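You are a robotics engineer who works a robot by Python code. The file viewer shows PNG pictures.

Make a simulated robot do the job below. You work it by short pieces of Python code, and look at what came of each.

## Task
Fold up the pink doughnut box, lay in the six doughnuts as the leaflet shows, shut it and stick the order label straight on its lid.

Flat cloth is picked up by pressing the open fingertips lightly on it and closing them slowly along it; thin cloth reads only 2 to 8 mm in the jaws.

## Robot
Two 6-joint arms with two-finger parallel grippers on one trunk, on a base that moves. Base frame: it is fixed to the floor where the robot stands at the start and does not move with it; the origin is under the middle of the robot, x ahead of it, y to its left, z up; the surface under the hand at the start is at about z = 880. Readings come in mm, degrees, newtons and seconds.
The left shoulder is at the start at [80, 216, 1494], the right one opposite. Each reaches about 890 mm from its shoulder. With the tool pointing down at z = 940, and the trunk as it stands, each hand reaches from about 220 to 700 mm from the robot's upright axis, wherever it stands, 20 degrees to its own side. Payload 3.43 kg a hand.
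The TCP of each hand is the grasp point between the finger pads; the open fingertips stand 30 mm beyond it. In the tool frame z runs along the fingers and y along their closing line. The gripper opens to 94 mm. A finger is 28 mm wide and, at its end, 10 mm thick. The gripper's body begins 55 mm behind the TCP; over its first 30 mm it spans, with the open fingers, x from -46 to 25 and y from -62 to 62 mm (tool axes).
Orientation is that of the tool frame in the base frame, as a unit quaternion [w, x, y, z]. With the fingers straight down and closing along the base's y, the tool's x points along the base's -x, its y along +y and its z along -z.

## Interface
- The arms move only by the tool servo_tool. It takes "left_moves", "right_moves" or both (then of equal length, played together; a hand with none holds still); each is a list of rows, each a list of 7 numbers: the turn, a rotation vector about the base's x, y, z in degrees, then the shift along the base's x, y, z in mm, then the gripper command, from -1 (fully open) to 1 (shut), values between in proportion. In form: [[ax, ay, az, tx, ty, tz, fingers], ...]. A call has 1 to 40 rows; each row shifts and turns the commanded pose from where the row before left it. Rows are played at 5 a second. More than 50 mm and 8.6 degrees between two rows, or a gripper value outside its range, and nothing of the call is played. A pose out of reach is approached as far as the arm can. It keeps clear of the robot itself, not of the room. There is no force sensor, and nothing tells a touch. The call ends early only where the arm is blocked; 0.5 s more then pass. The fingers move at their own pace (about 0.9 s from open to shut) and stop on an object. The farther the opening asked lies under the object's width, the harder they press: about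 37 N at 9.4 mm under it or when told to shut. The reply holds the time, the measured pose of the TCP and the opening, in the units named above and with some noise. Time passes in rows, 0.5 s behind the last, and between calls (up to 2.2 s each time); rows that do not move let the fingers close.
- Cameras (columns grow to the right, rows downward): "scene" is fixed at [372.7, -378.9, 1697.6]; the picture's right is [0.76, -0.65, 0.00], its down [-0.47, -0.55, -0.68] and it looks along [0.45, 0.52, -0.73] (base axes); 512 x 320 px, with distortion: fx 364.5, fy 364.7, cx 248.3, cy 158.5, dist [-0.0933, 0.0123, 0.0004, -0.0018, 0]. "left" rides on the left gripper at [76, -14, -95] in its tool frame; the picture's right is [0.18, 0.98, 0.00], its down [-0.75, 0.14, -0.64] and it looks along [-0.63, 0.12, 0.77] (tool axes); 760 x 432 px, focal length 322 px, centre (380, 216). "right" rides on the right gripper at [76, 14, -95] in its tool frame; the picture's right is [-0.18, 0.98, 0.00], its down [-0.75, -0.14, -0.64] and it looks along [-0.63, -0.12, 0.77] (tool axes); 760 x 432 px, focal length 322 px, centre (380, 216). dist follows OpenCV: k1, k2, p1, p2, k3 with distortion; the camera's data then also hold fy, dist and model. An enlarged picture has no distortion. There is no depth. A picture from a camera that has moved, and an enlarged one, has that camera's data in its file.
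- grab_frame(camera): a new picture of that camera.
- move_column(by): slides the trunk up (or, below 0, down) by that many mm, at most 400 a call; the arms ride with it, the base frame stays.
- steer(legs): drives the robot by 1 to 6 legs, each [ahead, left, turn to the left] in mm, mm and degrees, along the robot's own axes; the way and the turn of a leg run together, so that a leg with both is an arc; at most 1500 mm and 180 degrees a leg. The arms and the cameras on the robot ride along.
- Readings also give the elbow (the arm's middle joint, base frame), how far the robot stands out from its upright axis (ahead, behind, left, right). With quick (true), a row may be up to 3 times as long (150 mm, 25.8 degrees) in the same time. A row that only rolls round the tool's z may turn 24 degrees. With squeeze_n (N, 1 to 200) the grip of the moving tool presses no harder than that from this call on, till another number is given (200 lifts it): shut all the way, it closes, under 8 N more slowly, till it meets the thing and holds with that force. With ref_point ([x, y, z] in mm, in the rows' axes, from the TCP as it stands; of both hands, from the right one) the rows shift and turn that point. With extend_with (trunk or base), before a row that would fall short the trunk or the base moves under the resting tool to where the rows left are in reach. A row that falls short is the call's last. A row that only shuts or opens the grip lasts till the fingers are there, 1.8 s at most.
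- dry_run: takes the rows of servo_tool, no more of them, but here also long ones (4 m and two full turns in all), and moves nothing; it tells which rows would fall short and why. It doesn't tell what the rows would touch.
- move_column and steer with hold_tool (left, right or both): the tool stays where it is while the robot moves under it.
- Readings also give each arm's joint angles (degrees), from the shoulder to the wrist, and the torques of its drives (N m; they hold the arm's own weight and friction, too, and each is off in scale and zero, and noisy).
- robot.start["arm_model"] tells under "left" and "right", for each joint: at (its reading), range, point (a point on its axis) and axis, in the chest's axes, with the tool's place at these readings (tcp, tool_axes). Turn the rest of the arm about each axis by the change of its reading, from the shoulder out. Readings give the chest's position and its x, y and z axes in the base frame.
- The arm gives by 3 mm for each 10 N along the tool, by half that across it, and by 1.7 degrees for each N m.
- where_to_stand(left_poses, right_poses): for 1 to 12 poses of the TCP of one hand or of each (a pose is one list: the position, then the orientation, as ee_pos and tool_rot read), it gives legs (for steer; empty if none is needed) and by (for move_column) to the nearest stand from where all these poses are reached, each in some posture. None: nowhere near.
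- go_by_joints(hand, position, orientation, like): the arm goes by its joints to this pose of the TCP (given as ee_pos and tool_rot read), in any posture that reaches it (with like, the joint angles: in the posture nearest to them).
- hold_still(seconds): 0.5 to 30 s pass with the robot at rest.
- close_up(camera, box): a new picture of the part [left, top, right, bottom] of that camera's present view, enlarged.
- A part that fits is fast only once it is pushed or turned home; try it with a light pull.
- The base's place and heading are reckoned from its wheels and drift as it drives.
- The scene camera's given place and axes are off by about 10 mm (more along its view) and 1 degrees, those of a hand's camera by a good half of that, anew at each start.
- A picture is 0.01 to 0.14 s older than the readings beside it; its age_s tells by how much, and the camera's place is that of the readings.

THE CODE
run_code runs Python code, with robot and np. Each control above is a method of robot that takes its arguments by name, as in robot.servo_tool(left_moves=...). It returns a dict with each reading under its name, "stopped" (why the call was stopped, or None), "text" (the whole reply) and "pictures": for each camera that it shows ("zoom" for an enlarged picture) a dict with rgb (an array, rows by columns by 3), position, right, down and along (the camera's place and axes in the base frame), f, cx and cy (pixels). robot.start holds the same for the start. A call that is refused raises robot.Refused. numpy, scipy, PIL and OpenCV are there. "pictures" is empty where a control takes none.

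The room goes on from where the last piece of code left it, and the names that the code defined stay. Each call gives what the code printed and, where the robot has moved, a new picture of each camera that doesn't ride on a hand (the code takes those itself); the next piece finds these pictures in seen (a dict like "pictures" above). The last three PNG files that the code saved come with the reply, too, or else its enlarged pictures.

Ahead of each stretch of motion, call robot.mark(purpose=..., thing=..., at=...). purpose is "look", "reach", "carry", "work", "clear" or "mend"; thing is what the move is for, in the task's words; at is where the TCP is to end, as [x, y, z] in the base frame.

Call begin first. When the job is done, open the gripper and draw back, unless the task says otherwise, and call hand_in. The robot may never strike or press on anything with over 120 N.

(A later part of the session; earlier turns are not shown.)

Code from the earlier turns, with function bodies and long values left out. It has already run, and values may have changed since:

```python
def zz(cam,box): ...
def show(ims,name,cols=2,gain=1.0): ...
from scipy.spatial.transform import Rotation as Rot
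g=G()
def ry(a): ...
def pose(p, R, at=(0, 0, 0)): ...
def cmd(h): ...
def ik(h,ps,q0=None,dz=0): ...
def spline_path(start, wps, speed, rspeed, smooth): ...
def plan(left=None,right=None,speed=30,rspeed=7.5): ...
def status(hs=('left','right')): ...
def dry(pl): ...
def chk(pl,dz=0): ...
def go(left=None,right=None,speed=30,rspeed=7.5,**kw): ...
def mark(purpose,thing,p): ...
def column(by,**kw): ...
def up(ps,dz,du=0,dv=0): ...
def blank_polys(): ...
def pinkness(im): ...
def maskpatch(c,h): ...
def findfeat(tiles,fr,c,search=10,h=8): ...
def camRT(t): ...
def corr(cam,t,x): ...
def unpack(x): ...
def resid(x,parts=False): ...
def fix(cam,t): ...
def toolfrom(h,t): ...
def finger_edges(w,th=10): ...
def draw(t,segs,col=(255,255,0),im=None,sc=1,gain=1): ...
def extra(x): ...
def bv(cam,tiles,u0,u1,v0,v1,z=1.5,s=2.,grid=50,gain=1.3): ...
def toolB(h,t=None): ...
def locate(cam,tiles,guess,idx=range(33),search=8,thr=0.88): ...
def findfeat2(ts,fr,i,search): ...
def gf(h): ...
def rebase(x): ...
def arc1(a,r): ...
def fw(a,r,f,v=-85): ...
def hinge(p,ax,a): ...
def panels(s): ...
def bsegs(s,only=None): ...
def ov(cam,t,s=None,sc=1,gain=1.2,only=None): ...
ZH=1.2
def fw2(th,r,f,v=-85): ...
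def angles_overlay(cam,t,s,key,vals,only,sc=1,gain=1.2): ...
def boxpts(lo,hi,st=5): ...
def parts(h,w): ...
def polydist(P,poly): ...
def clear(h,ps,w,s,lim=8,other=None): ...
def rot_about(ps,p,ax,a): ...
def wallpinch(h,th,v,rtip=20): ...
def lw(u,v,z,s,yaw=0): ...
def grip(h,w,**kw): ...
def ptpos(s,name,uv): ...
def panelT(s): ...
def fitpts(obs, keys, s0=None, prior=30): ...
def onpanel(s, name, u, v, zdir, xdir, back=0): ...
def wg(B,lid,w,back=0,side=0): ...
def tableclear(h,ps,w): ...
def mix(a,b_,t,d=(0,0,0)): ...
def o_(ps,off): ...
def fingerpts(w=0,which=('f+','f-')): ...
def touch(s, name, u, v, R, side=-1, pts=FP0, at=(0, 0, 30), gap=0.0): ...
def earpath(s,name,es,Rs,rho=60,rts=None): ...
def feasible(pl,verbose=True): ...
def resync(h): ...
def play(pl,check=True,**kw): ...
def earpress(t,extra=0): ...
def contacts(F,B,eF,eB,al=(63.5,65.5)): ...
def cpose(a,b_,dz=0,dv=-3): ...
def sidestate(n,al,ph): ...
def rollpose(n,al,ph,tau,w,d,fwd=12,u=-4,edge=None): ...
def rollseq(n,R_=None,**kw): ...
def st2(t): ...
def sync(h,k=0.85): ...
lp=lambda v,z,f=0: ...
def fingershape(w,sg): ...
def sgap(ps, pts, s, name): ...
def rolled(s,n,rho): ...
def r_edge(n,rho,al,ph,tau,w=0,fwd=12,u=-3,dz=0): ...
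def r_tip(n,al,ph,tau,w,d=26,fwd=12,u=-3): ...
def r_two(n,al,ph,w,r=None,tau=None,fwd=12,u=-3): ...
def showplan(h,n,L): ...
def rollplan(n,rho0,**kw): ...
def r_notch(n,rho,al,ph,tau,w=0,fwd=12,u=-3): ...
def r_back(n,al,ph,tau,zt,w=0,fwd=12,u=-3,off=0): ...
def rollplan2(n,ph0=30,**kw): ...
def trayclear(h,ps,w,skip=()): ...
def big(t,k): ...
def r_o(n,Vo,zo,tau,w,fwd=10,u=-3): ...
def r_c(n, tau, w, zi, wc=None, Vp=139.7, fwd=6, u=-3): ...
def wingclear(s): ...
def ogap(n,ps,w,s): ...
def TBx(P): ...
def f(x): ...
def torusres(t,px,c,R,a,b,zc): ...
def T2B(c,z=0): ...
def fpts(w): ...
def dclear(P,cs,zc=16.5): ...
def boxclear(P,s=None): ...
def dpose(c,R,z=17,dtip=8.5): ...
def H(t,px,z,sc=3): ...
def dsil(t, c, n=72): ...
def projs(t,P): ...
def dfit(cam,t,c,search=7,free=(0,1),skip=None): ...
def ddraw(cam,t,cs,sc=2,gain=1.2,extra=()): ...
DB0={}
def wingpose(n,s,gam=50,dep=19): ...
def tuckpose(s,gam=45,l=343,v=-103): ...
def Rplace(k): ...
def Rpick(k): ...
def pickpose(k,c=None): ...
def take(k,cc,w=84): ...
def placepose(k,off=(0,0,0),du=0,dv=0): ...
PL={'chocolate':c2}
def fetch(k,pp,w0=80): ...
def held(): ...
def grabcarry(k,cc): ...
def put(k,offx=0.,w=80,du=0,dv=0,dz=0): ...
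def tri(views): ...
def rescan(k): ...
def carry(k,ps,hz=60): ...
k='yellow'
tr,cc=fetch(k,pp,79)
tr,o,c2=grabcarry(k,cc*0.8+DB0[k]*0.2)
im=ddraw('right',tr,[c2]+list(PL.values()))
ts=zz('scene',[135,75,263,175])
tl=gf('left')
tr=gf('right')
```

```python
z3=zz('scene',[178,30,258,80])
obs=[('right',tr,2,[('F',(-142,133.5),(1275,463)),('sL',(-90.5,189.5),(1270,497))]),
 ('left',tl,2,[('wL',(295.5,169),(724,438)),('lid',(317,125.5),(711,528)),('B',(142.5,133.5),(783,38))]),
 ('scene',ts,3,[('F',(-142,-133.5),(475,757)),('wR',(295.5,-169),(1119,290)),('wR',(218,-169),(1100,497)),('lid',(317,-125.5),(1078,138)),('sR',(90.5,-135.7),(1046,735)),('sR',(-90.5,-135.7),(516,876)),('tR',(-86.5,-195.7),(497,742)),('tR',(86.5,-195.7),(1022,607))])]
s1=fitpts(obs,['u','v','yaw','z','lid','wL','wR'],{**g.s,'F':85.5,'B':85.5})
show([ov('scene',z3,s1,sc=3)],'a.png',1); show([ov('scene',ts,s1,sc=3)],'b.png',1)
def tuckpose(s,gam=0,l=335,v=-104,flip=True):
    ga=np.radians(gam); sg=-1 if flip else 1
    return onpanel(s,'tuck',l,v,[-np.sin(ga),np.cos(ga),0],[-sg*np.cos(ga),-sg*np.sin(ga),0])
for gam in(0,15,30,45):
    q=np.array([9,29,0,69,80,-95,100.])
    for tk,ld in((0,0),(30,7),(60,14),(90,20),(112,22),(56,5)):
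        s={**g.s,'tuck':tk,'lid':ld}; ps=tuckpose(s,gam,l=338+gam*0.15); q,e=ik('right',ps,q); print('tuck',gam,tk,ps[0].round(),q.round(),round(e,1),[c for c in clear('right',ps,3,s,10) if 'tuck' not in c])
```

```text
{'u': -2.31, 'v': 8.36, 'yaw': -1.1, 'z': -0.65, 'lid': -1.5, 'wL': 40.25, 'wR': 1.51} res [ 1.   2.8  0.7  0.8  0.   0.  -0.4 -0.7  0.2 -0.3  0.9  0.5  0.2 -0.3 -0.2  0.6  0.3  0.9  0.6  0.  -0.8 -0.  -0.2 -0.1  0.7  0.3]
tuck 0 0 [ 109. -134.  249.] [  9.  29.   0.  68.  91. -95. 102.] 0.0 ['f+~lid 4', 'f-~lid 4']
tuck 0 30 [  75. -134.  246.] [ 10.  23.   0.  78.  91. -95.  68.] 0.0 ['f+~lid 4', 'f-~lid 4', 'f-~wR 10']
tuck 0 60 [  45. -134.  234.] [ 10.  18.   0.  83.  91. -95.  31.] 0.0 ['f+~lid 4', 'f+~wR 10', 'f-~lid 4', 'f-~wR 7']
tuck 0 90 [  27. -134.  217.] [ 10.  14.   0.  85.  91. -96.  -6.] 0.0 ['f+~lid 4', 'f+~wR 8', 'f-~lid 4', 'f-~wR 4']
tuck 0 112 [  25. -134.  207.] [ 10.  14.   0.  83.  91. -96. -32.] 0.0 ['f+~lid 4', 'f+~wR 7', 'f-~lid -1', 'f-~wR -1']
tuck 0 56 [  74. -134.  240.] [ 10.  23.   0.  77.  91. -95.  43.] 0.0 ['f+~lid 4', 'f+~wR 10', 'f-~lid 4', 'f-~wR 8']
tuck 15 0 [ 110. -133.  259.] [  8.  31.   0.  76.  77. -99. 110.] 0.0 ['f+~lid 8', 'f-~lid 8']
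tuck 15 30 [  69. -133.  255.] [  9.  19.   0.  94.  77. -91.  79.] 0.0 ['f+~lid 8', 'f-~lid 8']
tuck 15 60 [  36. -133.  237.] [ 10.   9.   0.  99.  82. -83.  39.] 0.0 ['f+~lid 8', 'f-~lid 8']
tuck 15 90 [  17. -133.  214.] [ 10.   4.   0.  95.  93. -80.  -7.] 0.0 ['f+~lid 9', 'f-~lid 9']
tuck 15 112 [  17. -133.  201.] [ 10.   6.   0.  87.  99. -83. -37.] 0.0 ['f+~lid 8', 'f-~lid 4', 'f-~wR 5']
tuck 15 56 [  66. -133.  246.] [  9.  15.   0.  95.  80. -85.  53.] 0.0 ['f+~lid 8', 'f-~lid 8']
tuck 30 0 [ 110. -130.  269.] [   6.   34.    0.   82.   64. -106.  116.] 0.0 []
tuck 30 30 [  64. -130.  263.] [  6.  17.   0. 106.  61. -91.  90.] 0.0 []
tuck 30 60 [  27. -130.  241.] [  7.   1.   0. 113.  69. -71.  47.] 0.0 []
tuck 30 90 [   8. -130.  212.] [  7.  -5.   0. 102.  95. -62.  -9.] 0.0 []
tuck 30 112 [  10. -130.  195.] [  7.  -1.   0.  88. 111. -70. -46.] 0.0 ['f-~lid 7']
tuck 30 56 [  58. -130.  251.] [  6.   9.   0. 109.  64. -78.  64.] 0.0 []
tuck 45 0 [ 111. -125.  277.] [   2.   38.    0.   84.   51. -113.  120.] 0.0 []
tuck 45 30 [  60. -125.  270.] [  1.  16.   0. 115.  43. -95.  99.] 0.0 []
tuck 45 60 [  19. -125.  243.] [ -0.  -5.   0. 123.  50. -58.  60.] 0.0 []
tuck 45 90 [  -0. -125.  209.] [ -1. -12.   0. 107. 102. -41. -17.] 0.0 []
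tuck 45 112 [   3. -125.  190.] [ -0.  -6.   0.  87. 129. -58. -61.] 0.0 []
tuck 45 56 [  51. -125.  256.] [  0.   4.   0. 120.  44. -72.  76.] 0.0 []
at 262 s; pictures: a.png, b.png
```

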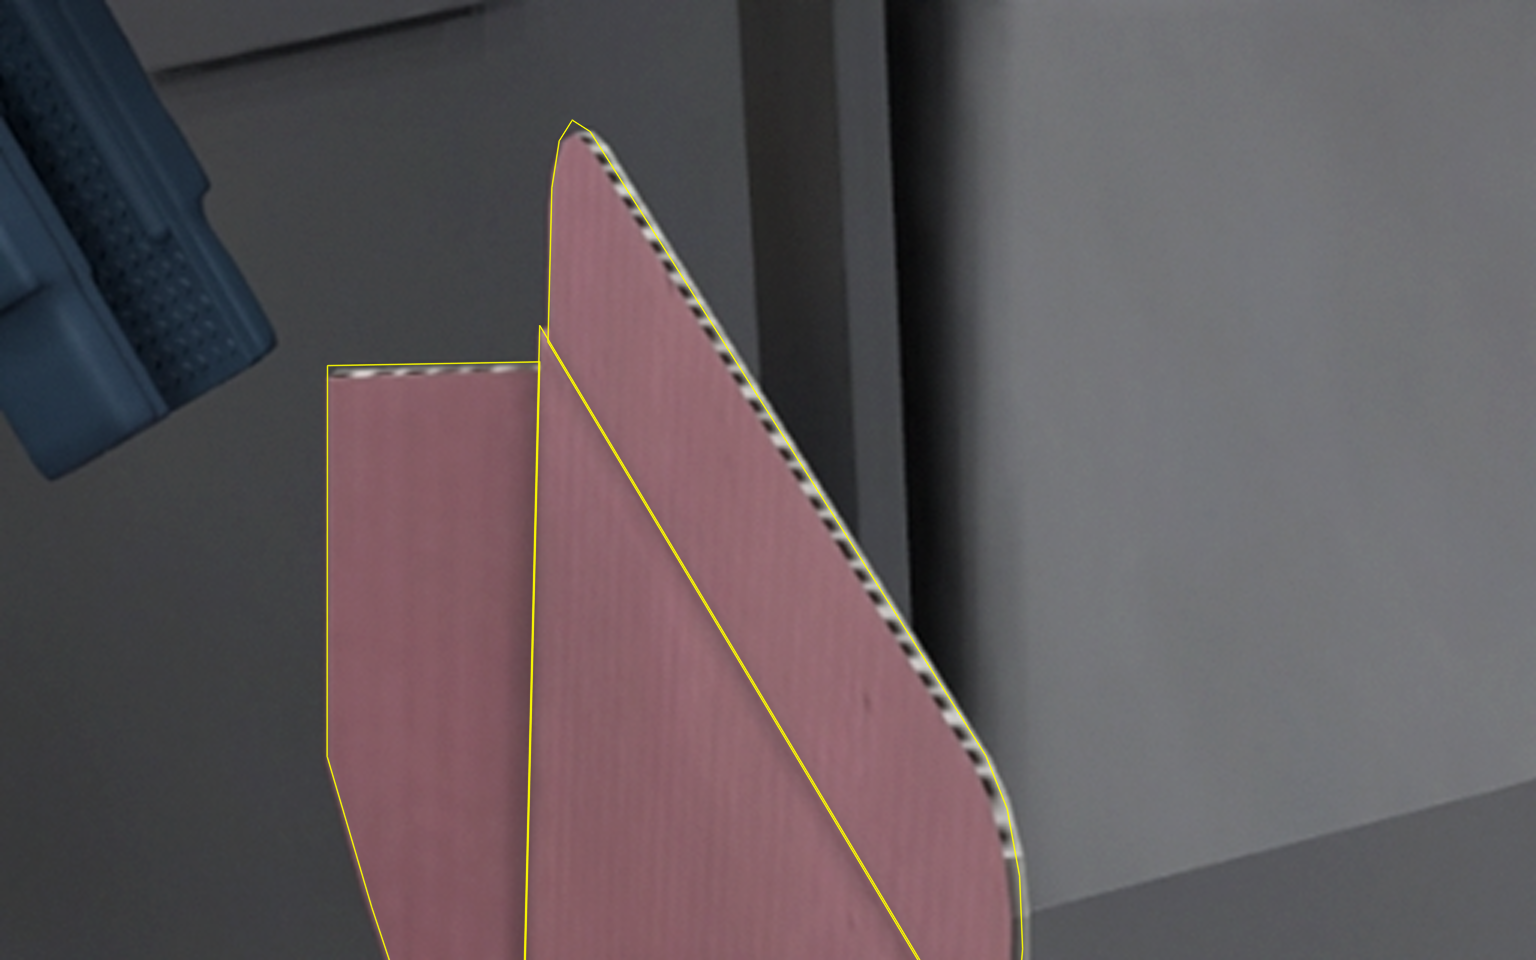

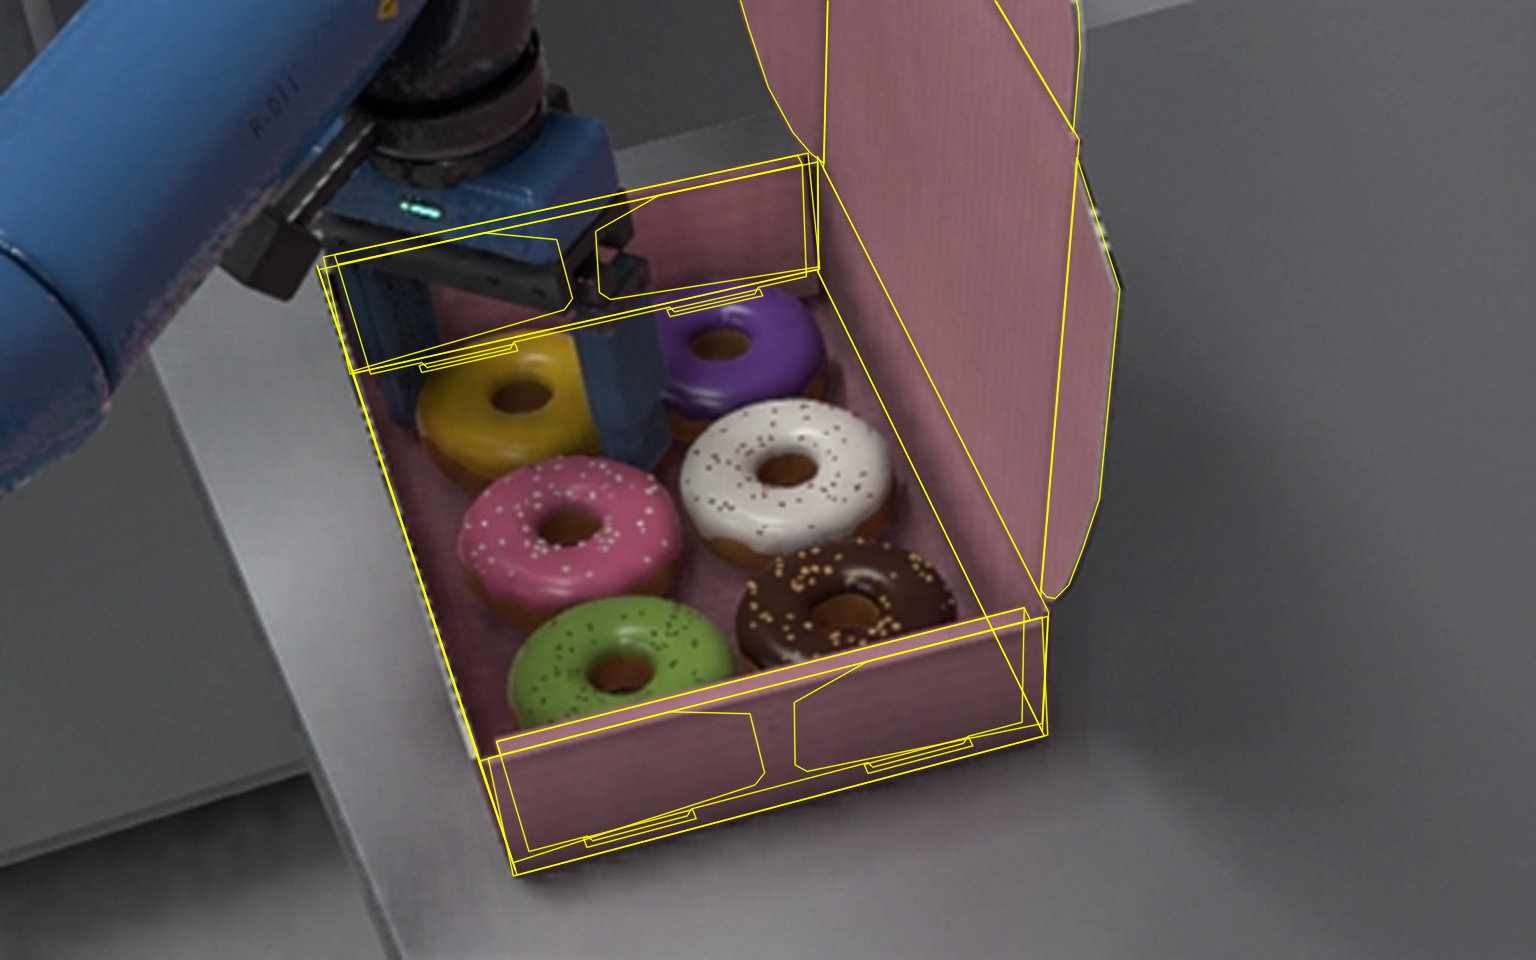

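```python
rebase([-2.3,7.8,-1.1]); g.s.update(F=85.5,B=85.5,lid=-1.4,wL=40,wR=1.5,tuck=0)
def tuckpose(s,gam=38):
    ga=np.radians(gam); zd_=np.array([-np.sin(ga),np.cos(ga),0]); p=np.array([345,-100.5,0])-1.5*zd_
    return onpanel(s,'tuck',p[0],p[1],zd_,[-np.cos(ga),-np.sin(ga),0])
for gam in(30,38,44):
    q=None
    for tk in(0,30,60,80,90,95,100):
        s={**g.s,'tuck':tk}; ps=tuckpose(s,gam); q,e=ik('right',ps,q); print('tuck',gam,tk,ps[0].round(),q.round(),round(e,1),[c for c in clear('right',ps,3,s,8) if 'tuck' not in c])
def pushR(n,th=28,gam=46): return wingpose(n,{**g.s,'lid':0,'w'+n:th},gam)[1]
def pusher(n,s,R,w=94,al=290,dep=21):
    sv=1 if n=='L' else -1; p=(panelT(s)['w'+n]@[al,sv*(125+dep),0,1])[:3]
    return pose(p,R,(-13,sv*w/2,29))
for n_,h in(('L','left'),('R','right')):
    q=None; R=pushR(n_)
    for wa,ld in((40,-1.4),(60,0),(80,5),(96,12),(96,25),(96,40),(96,55),(95,68),(94,76),(93,81)):
        s={**g.s,'w'+n_:wa,'lid':ld,'tuck':48}; ps=pusher(n_,s,R); q,e=ik(h,ps,q); print(n_,wa,ld,ps[0].round(),q.round(),round(e,1),clear(h,ps,94,s,10))
show([ts],'a.png',1)
```

```text
tuck 30 0 [ 116. -128.  271.] [   5.   34.    0.   82.   64. -105.  -61.] 0.0 []
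tuck 30 30 [  94. -128.  268.] [  5.  22.   0. 100.  60. -93. -83.] 0.0 []
tuck 30 60 [  76. -128.  253.] [   5.   11.    0.  107.   62.  -77. -112.] 0.0 []
tuck 30 80 [  69. -128.  240.] [   5.    5.    0.  106.   70.  -66. -139.] 0.0 []
tuck 30 90 [  68. -128.  232.] [   5.    4.    0.  103.   77.  -62. -154.] 0.0 []
tuck 30 95 [  68. -128.  228.] [   5.    3.    0.  101.   81.  -60. -162.] 0.0 []
tuck 30 100 [  68. -128.  225.] [   5.    3.    0.   99.   85.  -60. -170.] 0.0 []
tuck 38 0 [ 116. -125.  275.] [   3.   36.    0.   83.   57. -109.  -59.] 0.0 []
tuck 38 30 [  92. -125.  271.] [  3.  23.   0. 104.  51. -96. -78.] 0.0 []
tuck 38 60 [  73. -125.  256.] [   2.    9.    0.  113.   52.  -74. -106.] 0.0 []
tuck 38 80 [  66. -125.  241.] [   2.    2.    0.  112.   61.  -58. -132.] 0.0 []
tuck 38 90 [  64. -125.  233.] [   2.   -0.    0.  108.   70.  -52. -149.] 0.0 []
tuck 38 95 [  64. -125.  229.] [   2.   -1.    0.  106.   76.  -50. -159.] 0.0 []
tuck 38 100 [  64. -125.  224.] [   2.   -1.    0.  104.   82.  -49. -169.] 0.0 []
tuck 44 0 [ 117. -123.  277.] [   1.   38.    0.   84.   51. -112.  -58.] 0.0 []
tuck 44 30 [  91. -123.  273.] [  0.  23.   0. 107.  44. -98. -75.] 0.0 []
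tuck 44 60 [  71. -123.  257.] [  -1.    8.    0.  117.   43.  -73. -101.] 0.0 []
tuck 44 80 [  63. -123.  241.] [  -1.   -1.    0.  115.   53.  -53. -126.] 0.0 []
tuck 44 90 [  62. -123.  233.] [  -1.   -3.    0.  112.   63.  -45. -144.] 0.0 []
tuck 44 95 [  62. -123.  229.] [  -1.   -4.    0.  109.   71.  -42. -155.] 0.0 []
tuck 44 100 [  62. -123.  224.] [  -1.   -4.    0.  106.   79.  -40. -167.] 0.0 []
L 40 -1.4 [ 42. 146. 218.] [  14.   23.    0.  100.   46. -111.  -58.] 0.0 ['f+~wL -0']
L 60 0 [ 33. 141. 219.] [  13.   22.    0.  102.   46. -112.  -57.] 0.0 ['f+~wL -1']
L 80 5 [ 17. 134. 218.] [  13.   20.    0.  106.   46. -113.  -56.] 0.0 ['f+~wL -1']
L 96 12 [ -1. 128. 214.] [  13.   17.    0.  110.   47. -113.  -55.] 0.0 ['f+~wL -1']
L 96 25 [-32. 128. 201.] [  15.   12.    0.  114.   47. -114.  -56.] 0.0 ['f+~wL -1']
L 96 40 [-64. 128. 178.] [  17.    6.    0.  117.   47. -113.  -60.] 0.0 ['f+~wL -1']
L 96 55 [-88. 128. 148.] [  18.    0.    0.  118.   46. -111.  -64.] 0.0 ['f+~wL -1']
L 95 68 [-102.  128.  117.] [  19.   -3.    0.  116.   45. -107.  -69.] 0.0 ['f+~wL -1']
L 94 76 [-107.  129.   97.] [  20.   -5.    0.  114.   44. -105.  -72.] 0.0 ['f+~wL -1', 'f+~sL 8', 'f+~tL 8']
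L 93 81 [-109.  129.   84.] [  20.   -5.    0.  112.   43. -103.  -74.] 0.0 ['f+~eFL 3', 'f+~wL -1', 'f+~sL -0', 'f+~tL -0', 'f+~iL 4']
R 40 -1.4 [  42. -146.  218.] [  -0.   14.    0.  114.   37. -102.  -38.] 0.0 ['f-~wR -0']
R 60 0 [  33. -141.  219.] [  -1.   13.    0.  116.   36. -102.  -37.] 0.0 ['f-~wR -1']
R 80 5 [  17. -134.  218.] [  -2.   11.    0.  118.   36. -102.  -36.] 0.0 ['f-~wR -1']
R 96 12 [  -1. -128.  214.] [  -4.    8.    0.  121.   35. -101.  -35.] 0.0 ['f-~wR -1']
R 96 25 [ -32. -128.  201.] [  -5.    3.    0.  126.   34. -100.  -35.] 0.0 ['f-~wR -1']
R 96 40 [ -64. -128.  178.] [ -6.  -4.   0. 128.  34. -96. -37.] 0.0 ['f-~wR -1']
R 96 55 [ -88. -128.  148.] [ -7. -10.   0. 128.  33. -91. -40.] 0.0 ['f-~wR -1']
R 95 68 [-102. -128.  117.] [ -7. -14.   0. 126.  33. -85. -43.] 0.0 ['f-~wR -1']
R 94 76 [-107. -129.   97.] [ -7. -15.   0. 124.  33. -81. -45.] 0.0 ['f-~wR -1', 'f-~sR 8', 'f-~tR 8']
R 93 81 [-109. -129.   84.] [ -7. -16.   0. 122.  33. -79. -46.] 0.0 ['f-~eFR 3', 'f-~wR -1', 'f-~sR -0', 'f-~tR -0', 'f-~iR 4']
at 262 s; pictures: a.png
```

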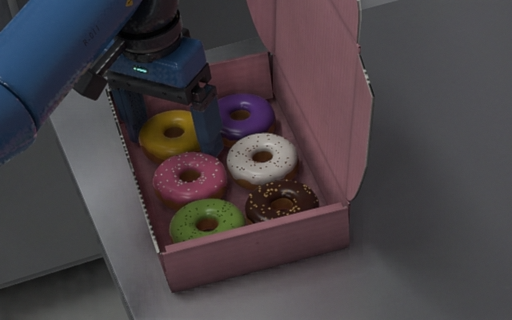

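```python
import inspect
print(status())
print(g.s)
t=zz('scene',[135,75,263,175])
show([t],'a.png',1)
```

```text
left tcp [ 46.1 201.8 215.7] err [ 1.3 -1.1 -2.2] rot err [ 0.2 -0.2  0.4] w 22.3 q [18, 25, 0, 99, 40, -112, -54]
right tcp [-39.2  69.1  40.5] err [ 0.9 -0.7 -0.2] rot err [-0.1  0.1 -0.4] w 82.0 q [-41, 28, 0, 69, -2, -95, 1]
None
{'F': 85.5, 'B': 85.5, 'lid': -1.4, 'wL': 40, 'eFR': 90, 'eBR': 90, 'eFL': 90, 'eBL': 90, 'iL': 90, 'sR': 90, 'tR': 90, 'iR': 90, 'sL': 90, 'tL': 90, 'wR': 1.5, 'tuck': 0}
at 262 s; pictures: a.png
```

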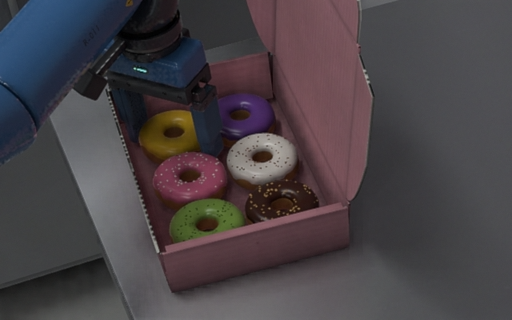

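```python
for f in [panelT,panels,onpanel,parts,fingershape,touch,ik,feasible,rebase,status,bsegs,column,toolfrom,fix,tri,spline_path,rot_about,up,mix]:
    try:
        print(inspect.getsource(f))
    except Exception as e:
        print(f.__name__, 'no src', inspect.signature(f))
print(ZH)
t=gf('scene'); tl=gf('left'); tr_=gf('right')
show([big(t,1.5),tl,tr_],'a.png',2,1.3)
```

```text
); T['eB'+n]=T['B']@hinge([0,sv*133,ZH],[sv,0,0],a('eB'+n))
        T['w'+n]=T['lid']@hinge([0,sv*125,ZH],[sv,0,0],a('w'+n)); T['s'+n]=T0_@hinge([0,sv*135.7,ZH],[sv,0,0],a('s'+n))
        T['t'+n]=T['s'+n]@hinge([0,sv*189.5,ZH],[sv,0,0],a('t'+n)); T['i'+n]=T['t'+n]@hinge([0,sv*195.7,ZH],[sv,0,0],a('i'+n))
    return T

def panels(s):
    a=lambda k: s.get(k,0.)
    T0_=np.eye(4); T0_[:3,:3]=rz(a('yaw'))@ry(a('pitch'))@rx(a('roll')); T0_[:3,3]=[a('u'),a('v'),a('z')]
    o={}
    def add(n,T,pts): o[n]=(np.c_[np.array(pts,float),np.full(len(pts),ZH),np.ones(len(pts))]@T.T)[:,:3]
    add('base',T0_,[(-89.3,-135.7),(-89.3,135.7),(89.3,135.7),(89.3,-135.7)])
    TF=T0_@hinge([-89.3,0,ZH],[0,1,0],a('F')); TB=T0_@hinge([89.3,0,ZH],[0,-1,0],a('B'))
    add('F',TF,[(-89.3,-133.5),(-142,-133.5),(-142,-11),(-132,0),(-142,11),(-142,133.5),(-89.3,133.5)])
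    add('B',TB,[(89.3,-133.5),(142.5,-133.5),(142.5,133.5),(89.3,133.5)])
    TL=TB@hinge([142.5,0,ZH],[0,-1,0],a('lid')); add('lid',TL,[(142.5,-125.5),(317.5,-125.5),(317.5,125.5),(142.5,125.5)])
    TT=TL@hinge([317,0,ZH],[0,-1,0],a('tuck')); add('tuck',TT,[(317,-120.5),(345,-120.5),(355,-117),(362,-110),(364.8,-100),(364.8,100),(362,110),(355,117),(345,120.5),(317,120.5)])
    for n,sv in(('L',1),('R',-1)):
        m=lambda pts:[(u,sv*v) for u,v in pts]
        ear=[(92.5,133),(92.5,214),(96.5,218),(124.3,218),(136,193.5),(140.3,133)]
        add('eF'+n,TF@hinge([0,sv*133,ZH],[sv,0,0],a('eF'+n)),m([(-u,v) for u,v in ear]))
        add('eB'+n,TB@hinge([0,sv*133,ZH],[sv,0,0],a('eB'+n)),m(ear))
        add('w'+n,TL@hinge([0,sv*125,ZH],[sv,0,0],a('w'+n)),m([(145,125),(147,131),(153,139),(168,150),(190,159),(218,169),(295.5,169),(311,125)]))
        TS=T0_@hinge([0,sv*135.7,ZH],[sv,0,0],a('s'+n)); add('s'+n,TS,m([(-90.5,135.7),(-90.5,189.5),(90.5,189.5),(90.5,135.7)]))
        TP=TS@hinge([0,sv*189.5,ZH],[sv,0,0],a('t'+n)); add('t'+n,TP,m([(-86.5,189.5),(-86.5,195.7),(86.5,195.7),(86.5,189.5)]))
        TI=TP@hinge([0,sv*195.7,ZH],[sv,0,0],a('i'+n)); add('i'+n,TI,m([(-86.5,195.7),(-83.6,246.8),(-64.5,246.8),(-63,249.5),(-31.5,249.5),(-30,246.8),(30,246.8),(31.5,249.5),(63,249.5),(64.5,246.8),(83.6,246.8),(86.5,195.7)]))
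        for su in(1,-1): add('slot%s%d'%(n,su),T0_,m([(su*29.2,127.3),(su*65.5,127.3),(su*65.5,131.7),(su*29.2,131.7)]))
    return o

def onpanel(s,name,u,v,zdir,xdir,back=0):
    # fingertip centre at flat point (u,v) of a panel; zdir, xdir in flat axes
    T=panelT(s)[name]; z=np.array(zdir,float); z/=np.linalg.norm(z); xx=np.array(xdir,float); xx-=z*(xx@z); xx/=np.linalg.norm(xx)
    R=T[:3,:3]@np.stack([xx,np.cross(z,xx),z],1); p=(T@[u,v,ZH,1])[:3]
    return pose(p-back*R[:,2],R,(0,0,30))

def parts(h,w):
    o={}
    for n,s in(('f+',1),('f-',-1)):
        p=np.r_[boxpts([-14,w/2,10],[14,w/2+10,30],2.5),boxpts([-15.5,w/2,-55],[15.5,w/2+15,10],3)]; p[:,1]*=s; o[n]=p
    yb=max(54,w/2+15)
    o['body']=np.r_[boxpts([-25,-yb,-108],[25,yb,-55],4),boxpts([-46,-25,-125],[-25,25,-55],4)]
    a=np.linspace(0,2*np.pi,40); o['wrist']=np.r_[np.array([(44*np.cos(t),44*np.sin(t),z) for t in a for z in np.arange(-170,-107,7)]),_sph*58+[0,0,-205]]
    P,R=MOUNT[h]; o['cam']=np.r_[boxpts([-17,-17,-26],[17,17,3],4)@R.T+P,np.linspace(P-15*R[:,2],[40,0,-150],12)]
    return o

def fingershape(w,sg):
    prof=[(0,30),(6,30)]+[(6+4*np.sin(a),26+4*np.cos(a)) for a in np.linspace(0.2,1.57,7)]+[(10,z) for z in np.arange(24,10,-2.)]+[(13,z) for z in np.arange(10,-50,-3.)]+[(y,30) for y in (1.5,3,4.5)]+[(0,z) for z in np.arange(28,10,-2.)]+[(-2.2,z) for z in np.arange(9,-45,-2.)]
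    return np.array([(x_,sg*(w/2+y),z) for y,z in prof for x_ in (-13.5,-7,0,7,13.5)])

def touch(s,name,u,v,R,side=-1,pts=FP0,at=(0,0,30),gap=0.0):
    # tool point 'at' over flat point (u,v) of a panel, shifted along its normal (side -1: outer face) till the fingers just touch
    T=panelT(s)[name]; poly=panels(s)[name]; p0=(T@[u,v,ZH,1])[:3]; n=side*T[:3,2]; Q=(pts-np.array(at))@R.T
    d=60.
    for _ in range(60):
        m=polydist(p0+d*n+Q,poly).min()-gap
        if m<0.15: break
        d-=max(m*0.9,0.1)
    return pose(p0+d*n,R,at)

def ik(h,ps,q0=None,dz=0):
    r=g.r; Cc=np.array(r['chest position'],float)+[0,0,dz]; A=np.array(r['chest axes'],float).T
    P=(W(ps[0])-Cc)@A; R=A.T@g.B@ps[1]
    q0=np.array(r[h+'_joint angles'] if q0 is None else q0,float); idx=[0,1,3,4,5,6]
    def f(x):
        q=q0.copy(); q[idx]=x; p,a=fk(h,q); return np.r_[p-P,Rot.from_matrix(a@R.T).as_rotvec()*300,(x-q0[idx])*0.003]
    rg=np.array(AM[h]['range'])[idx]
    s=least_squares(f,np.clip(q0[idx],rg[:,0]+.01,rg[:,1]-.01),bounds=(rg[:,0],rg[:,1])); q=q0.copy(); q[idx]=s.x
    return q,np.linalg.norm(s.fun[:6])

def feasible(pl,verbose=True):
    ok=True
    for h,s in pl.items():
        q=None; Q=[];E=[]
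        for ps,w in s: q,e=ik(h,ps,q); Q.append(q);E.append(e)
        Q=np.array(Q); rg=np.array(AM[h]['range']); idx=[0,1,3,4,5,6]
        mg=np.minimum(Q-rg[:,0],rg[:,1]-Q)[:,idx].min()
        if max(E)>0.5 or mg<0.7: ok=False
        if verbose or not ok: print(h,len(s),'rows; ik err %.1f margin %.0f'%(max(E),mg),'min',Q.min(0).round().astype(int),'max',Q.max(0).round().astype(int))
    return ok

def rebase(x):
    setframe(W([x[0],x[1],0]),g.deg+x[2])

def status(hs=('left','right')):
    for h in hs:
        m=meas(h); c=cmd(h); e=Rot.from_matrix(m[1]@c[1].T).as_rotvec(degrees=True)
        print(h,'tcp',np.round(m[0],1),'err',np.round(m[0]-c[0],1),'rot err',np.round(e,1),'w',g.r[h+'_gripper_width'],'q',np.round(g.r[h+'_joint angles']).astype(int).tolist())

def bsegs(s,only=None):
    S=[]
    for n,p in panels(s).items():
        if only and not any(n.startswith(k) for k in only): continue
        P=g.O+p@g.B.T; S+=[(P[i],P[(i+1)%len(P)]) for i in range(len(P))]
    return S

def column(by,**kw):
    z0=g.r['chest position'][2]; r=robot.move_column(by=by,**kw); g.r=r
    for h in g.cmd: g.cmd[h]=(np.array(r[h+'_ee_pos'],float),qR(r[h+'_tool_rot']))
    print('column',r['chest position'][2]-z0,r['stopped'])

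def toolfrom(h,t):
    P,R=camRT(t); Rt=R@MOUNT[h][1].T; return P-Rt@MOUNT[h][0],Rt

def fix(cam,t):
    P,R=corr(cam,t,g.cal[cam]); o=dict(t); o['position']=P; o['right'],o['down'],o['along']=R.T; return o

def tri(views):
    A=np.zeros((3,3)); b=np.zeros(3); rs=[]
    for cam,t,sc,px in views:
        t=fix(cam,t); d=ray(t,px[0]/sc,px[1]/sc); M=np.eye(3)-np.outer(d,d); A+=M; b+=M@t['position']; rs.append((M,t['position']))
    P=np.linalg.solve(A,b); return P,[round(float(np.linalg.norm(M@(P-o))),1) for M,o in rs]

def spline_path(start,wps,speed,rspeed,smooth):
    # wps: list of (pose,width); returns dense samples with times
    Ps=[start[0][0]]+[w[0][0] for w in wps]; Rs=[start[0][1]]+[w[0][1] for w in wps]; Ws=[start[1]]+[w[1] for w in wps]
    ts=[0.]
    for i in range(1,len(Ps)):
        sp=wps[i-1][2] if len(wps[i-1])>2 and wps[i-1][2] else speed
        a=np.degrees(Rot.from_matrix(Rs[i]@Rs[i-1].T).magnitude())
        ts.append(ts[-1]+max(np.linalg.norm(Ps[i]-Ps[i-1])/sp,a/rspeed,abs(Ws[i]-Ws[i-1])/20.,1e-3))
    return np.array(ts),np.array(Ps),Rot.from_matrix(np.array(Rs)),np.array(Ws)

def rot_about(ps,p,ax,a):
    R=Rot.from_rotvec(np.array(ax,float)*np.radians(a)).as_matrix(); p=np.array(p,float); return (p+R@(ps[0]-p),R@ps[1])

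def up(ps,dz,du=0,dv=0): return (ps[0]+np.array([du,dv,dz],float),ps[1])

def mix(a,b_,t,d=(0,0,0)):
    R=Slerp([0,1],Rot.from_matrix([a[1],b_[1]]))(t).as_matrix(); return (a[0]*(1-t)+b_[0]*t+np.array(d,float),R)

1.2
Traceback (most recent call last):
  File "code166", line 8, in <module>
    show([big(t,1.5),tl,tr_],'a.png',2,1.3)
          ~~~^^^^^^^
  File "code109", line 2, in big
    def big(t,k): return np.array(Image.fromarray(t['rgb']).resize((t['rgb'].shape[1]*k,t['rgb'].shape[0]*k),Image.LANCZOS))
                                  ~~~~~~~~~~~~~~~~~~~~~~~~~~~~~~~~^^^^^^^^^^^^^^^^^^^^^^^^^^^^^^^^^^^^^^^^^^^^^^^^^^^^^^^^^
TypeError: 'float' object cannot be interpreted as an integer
at 262 s; pictures: none, as the robot has not moved
```

```python
t=gf('scene'); tl=gf('left'); tr_=gf('right')
show([ov('scene',t,sc=2)],'a.png',1)
show([ov('left',tl),ov('right',tr_)],'b.png',1,1.0)
print(robot.start['arm_model']['left']['range'])
```

```text
[[-107.0, 107.0], [-66.0, 124.0], [0.0, 0.0], [2.0, 147.0], [-164.0, 164.0], [-115.0, 115.0], [-172.0, 172.0]]
at 262 s; pictures: a.png, b.png
```

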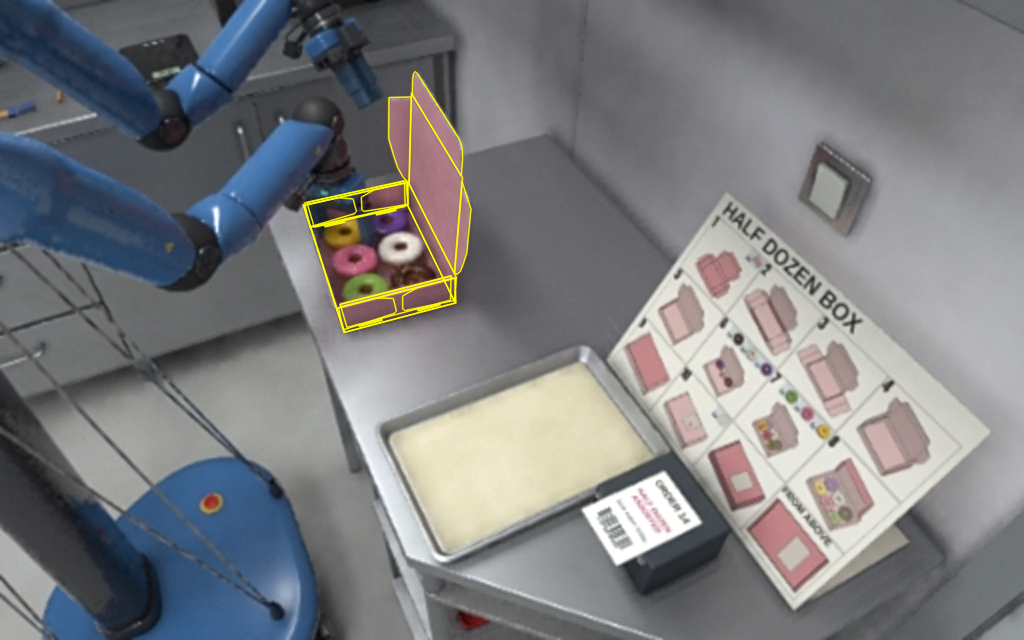

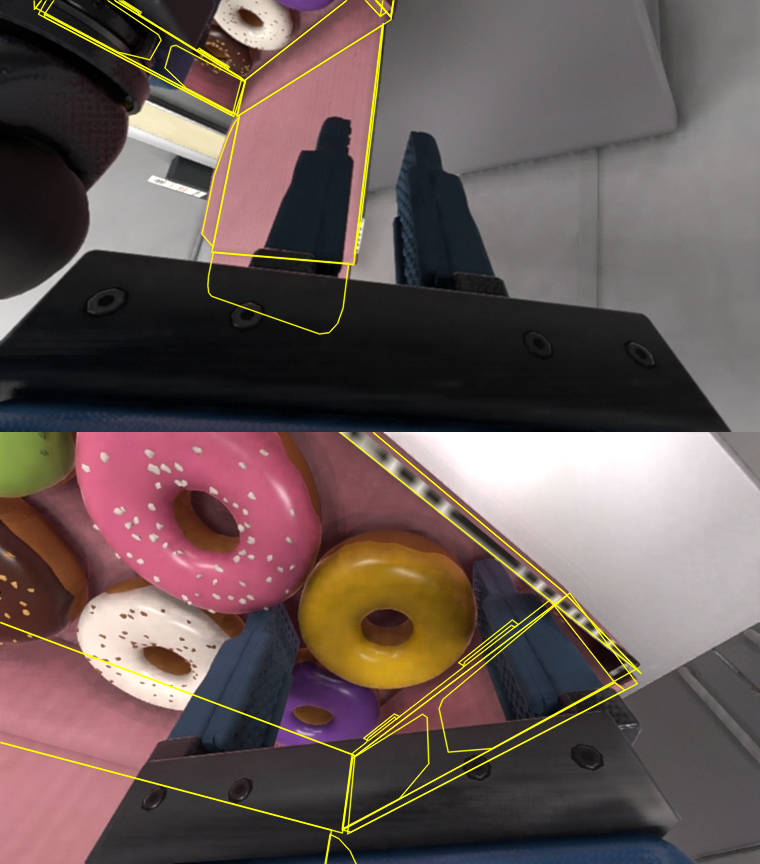

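```python
t1=zz('scene',[385,215,470,275]); t2=zz('scene',[300,155,385,215]); t3=zz('scene',[335,200,440,305])
show([t1,t2,t3],'a.png',2,1.1)
```

```text
at 262 s; pictures: a.png
```

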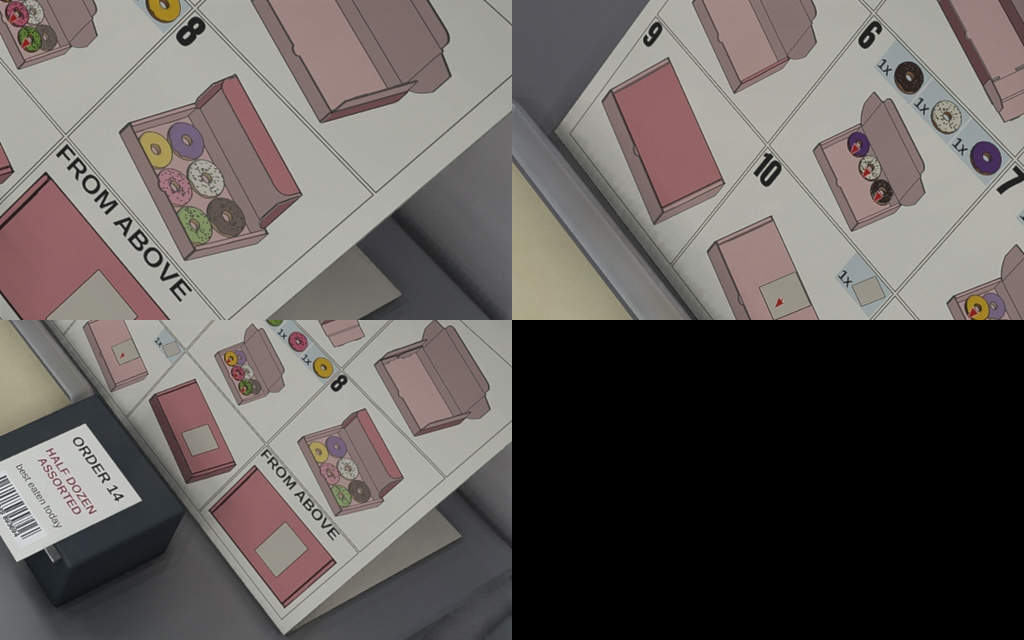

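```python
s=g.s
c=cmd('right'); print(c[0], c[1].round(2))
pT=tuckpose(s,38); print(pT[0],pT[1].round(2))
def back(ps,d): return (ps[0]-d*ps[1][:,2],ps[1])
pre=back(pT,45)
a1=up(c,60)
a2=mix(a1,pre,0.45,(-45,-20,25)); a3=mix(a1,pre,0.8,(-10,-25,22))
pl=plan(right=[(a1,82,25),(a2,60,45),(a3,40,40),(pre,30,25)],speed=40,rspeed=8)
feasible(pl)
for ps,w in pl['right']: print(ps[0].round(),round(w),clear('right',ps,w,s,25,('left',cmd('left'),22)))
pL=wingpose('L',s,50); print(pL[0],cmd('left')[0], Rot.from_matrix(pL[1]@cmd('left')[1].T).as_rotvec(degrees=True))
for gam in (42,45,48,50): print(gam, ik('left',wingpose('L',s,gam))[0].round())
```

```text
[-40.14  69.78  40.68] [[-0.69 -0.72  0.05]
 [-0.72  0.69  0.  ]
 [-0.04 -0.04 -1.  ]]
[ 116.28 -125.32  274.95] [[-0.08 -0.99 -0.06]
 [-0.62  0.    0.79]
 [-0.78  0.1  -0.61]]
right 12 rows; ik err 5.7 margin 0 min [ -41   20    0   73   -2 -115  -58] max [  7  39   0 112  59 -99   0]
[-40.  70.  65.] 81 ['f+~F 2', 'f+~eFL 12', 'f+~sL 15', 'f+~tL 9', 'f+~iL 9', 'hands 66']
[-40.  70.  90.] 82 ['f+~F 8', 'f+~eFL 18', 'f+~sL 20', 'f+~tL 14', 'f+~iL 14', 'hands 66']
[-36.  52. 117.] 79 ['hands 98']
[-29.  20. 147.] 73 ['hands 127']
[-23. -12. 177.] 68 ['hands 162']
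[-16. -43. 207.] 62 ['hands 191']
[  3. -70. 229.] 56 ['hands 209']
[ 28. -94. 248.] 51 ['hands 228']
[  53. -117.  266.] 45 ['f-~tuck 20', 'hands 253']
[  78. -140.  285.] 40 ['f-~lid 23', 'f-~tuck 4', 'hands 281']
[  99. -150.  294.] 35 ['f-~tuck 12', 'hands 296']
[ 119. -161.  303.] 30 ['hands 313']
[ 77.41 164.12 218.18] [ 44.77 202.88 217.87] [0.29 0.4  1.89]
42 [  15.   24.    0.   97.   44. -102.  -51.]
45 [  14.   25.    0.   97.   41. -104.  -50.]
48 [  13.   26.    0.   97.   38. -106.  -50.]
50 [  12.   27.    0.   96.   37. -108.  -50.]
at 262 s; pictures: none, as the robot has not moved
```

```python
def qs(h,rows):
    q=None
    for ps,w in rows:
        q,e=ik(h,ps,q); print(ps[0].round(),round(w),q.round().astype(int).tolist(),round(e,1),clear(h,ps,w,g.s,20))
pre=back(pT,40)
a1=up(c,60)
a2=(np.array([-15,-50,200.]),mix(a1,pre,0.3)[1]); a3=(np.array([65,-165,275.]),mix(a1,pre,0.75)[1])
pl=plan(right=[(a1,82,25),(a2,60,45),(a3,40,42),(pre,30,25)],speed=40,rspeed=8)
qs('right',pl['right']); print(ik('right',pT))
```

```text
[-40.  70.  64.] 81 [-41, 28, 0, 73, -2, -99, 0] 0.0 ['f+~F 2', 'f+~eFL 12', 'f+~sL 15', 'f+~tL 9', 'f+~iL 9']
[-40.  70.  87.] 82 [-41, 29, 0, 76, -2, -103, 0] 0.0 ['f+~F 7', 'f+~eFL 17', 'f+~sL 19', 'f+~tL 13', 'f+~iL 13']
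[-37.  57. 112.] 80 [-40, 27, 0, 83, -1, -107, -3] 0.0 []
[-31.  25. 138.] 74 [-35, 24, 0, 93, 2, -110, -9] 0.0 []
[-24.  -7. 164.] 68 [-30, 22, 0, 101, 6, -113, -15] 0.0 []
[-17. -39. 191.] 62 [-25, 20, 0, 108, 11, -115, -20] 5.9 []
[ -2. -68. 212.] 57 [-18, 20, 0, 110, 18, -115, -26] 11.0 []
[ 17. -96. 230.] 52 [-12, 21, 0, 110, 26, -115, -33] 12.4 []
[  37. -125.  249.] 47 [-5, 23, 0, 109, 35, -115, -39] 14.5 []
[  57. -153.  267.] 42 [1, 26, 0, 105, 43, -115, -44] 17.0 []
[  77. -163.  280.] 38 [4, 30, 0, 99, 50, -115, -49] 12.1 ['f-~tuck 18']
[  98. -160.  290.] 34 [6, 34, 0, 92, 54, -115, -53] 1.3 ['f-~tuck 16']
[ 119. -157.  299.] 30 [6, 38, 0, 85, 59, -113, -58] 0.0 []
(array([   3.02,   36.33,    0.  ,   83.42,   56.76, -109.16,  -59.24]), np.float64(0.0001892534483622394))
at 262 s; pictures: none, as the robot has not moved
```

```python
a2=(np.array([-10,-50,185.]),ry(-9)@mix(a1,pre,0.3)[1]); a3=(np.array([75,-172,272.]),ry(-7)@mix(a1,pre,0.8)[1])
pre=back(pT,38)
pl=plan(right=[(a1,82,25),(a2,60,45),(a3,40,42),(pre,30,25)],speed=40,rspeed=8)
qs('right',pl['right'])
for dz in (0,40,80):
    q=None; out=[]
    for a in range(0,101,10):
        q,e=ik('right',tuckpose({**s,'tuck':a},38),q,dz); out.append((a,int(q[4]),int(q[5]),int(q[6]),round(e)))
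    print(dz,out)
```

```text
[-40.  70.  66.] 81 [-41, 28, 0, 73, -2, -99, 0] 0.0 ['f+~F 2', 'f+~eFL 12', 'f+~sL 15', 'f+~tL 9', 'f+~iL 9']
[-40.  70.  91.] 82 [-41, 29, 0, 77, -2, -104, 0] 0.0 ['f+~F 8', 'f+~eFL 18', 'f+~sL 20', 'f+~tL 14', 'f+~iL 14']
[-35.  48. 116.] 78 [-39, 26, 0, 86, -2, -106, -4] 0.0 []
[-26.  12. 141.] 71 [-35, 21, 0, 98, 0, -108, -12] 0.0 []
[-17. -23. 166.] 65 [-29, 18, 0, 107, 4, -108, -20] 0.0 []
[ -5. -58. 191.] 59 [-23, 16, 0, 113, 10, -109, -27] 0.0 []
[ 16. -87. 212.] 54 [-14, 17, 0, 114, 19, -110, -35] 0.0 []
[  37. -117.  233.] 49 [-7, 20, 0, 113, 30, -111, -42] 0.0 []
[  57. -147.  254.] 44 [0, 24, 0, 109, 39, -113, -49] 0.0 ['f-~lid 18', 'f-~tuck 17', 'f-~wR 19']
[  78. -171.  274.] 39 [6, 28, 0, 103, 48, -114, -54] 0.0 []
[  98. -163.  286.] 35 [6, 33, 0, 94, 54, -114, -56] 0.0 ['f-~tuck 17']
[ 119. -155.  298.] 30 [6, 38, 0, 84, 59, -113, -58] 0.0 []
0 [(0, 56, -109, -59, 0), (10, 54, -105, -64, 0), (20, 52, -101, -71, 0), (30, 51, -95, -78, 0), (40, 50, -89, -86, 0), (50, 50, -82, -95, 0), (60, 51, -74, -105, 0), (70, 55, -65, -117, 0), (80, 61, -58, -132, 0), (90, 70, -52, -149, 0), (100, 82, -48, -168, 0)]
40 [(0, 55, -105, -64, 0), (10, 53, -102, -69, 0), (20, 51, -97, -76, 0), (30, 50, -91, -83, 0), (40, 50, -85, -91, 0), (50, 51, -77, -100, 0), (60, 53, -69, -111, 0), (70, 58, -62, -124, 0), (80, 65, -55, -139, 0), (90, 75, -50, -157, 0), (100, 83, -47, -171, 13)]
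80 [(0, 53, -102, -69, 0), (10, 52, -98, -74, 0), (20, 51, -93, -81, 0), (30, 50, -87, -88, 0), (40, 50, -81, -96, 0), (50, 52, -73, -106, 0), (60, 55, -65, -117, 0), (70, 61, -58, -131, 0), (80, 70, -52, -148, 0), (90, 81, -48, -167, 0), (100, 82, -47, -171, 34)]
at 262 s; pictures: none, as the robot has not moved
```

```python
rows=pl['right']
mark('clear','yellow doughnut',rows[1][0][0])
play({'right':[(mix(c,a1,0.3),82),(mix(c,a1,0.65),82),(a1,82)]})
pL=wingpose('L',s,47); preL=back(pL,36)
mark('reach','tuck flap of the doughnut box',pre[0])
pl=plan(right=[(a2,60,45),(a3,40,42),(pre,30,25)],left=[(preL,26)],speed=40,rspeed=8)
play(pl); status()
t=zz('scene',[135,20,295,175]); tl=gf('left'); tr_=gf('right')
show([ov('scene',t)],'a.png',1); show([ov('left',tl),ov('right',tr_)],'b.png',1,1.0)
```

```text
left tcp [ 68.3 181.1 244.7] err [ 4.2 -2.1 -1. ] rot err [ 0.3 -0.   0.1] w 26.2 q [15, 27, 0, 100, 41, -110, -49]
right tcp [ 121.7 -157.   296.7] err [ 3.  -1.7 -1.6] rot err [-0.1  0.2 -0.2] w 40.7 q [6, 39, 0, 84, 58, -113, -58]
at 266 s; pictures: scene, a.png, b.png
```

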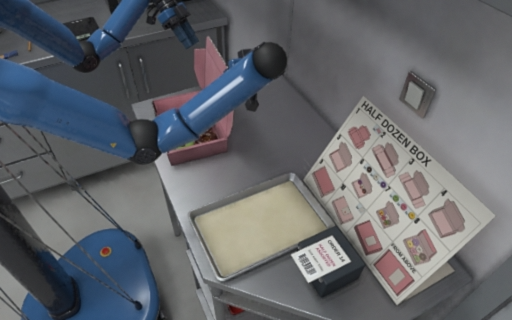

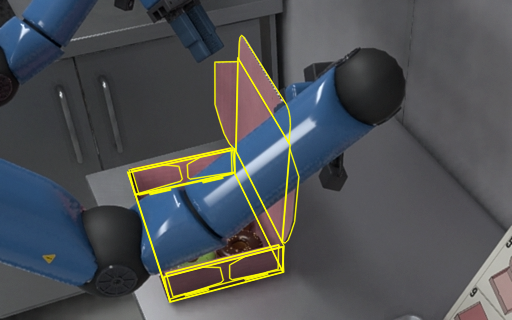

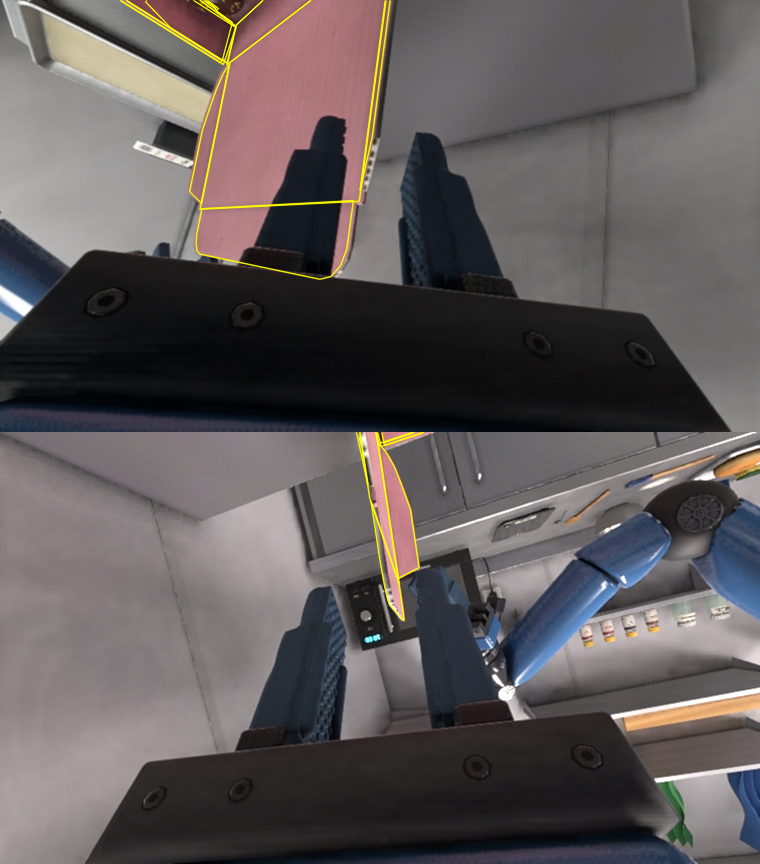

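```python
zl=zz('left',[180,130,420,300]); zr=zz('right',[310,0,470,210])
show([ov('left',zl,sc=2)],'a.png',1); show([ov('right',zr,sc=2)],'b.png',1,1.0); print(zl['rgb'].shape,zr['rgb'].shape)
```

```text
(432, 760, 3) (432, 760, 3)
at 266 s; pictures: a.png, b.png
```

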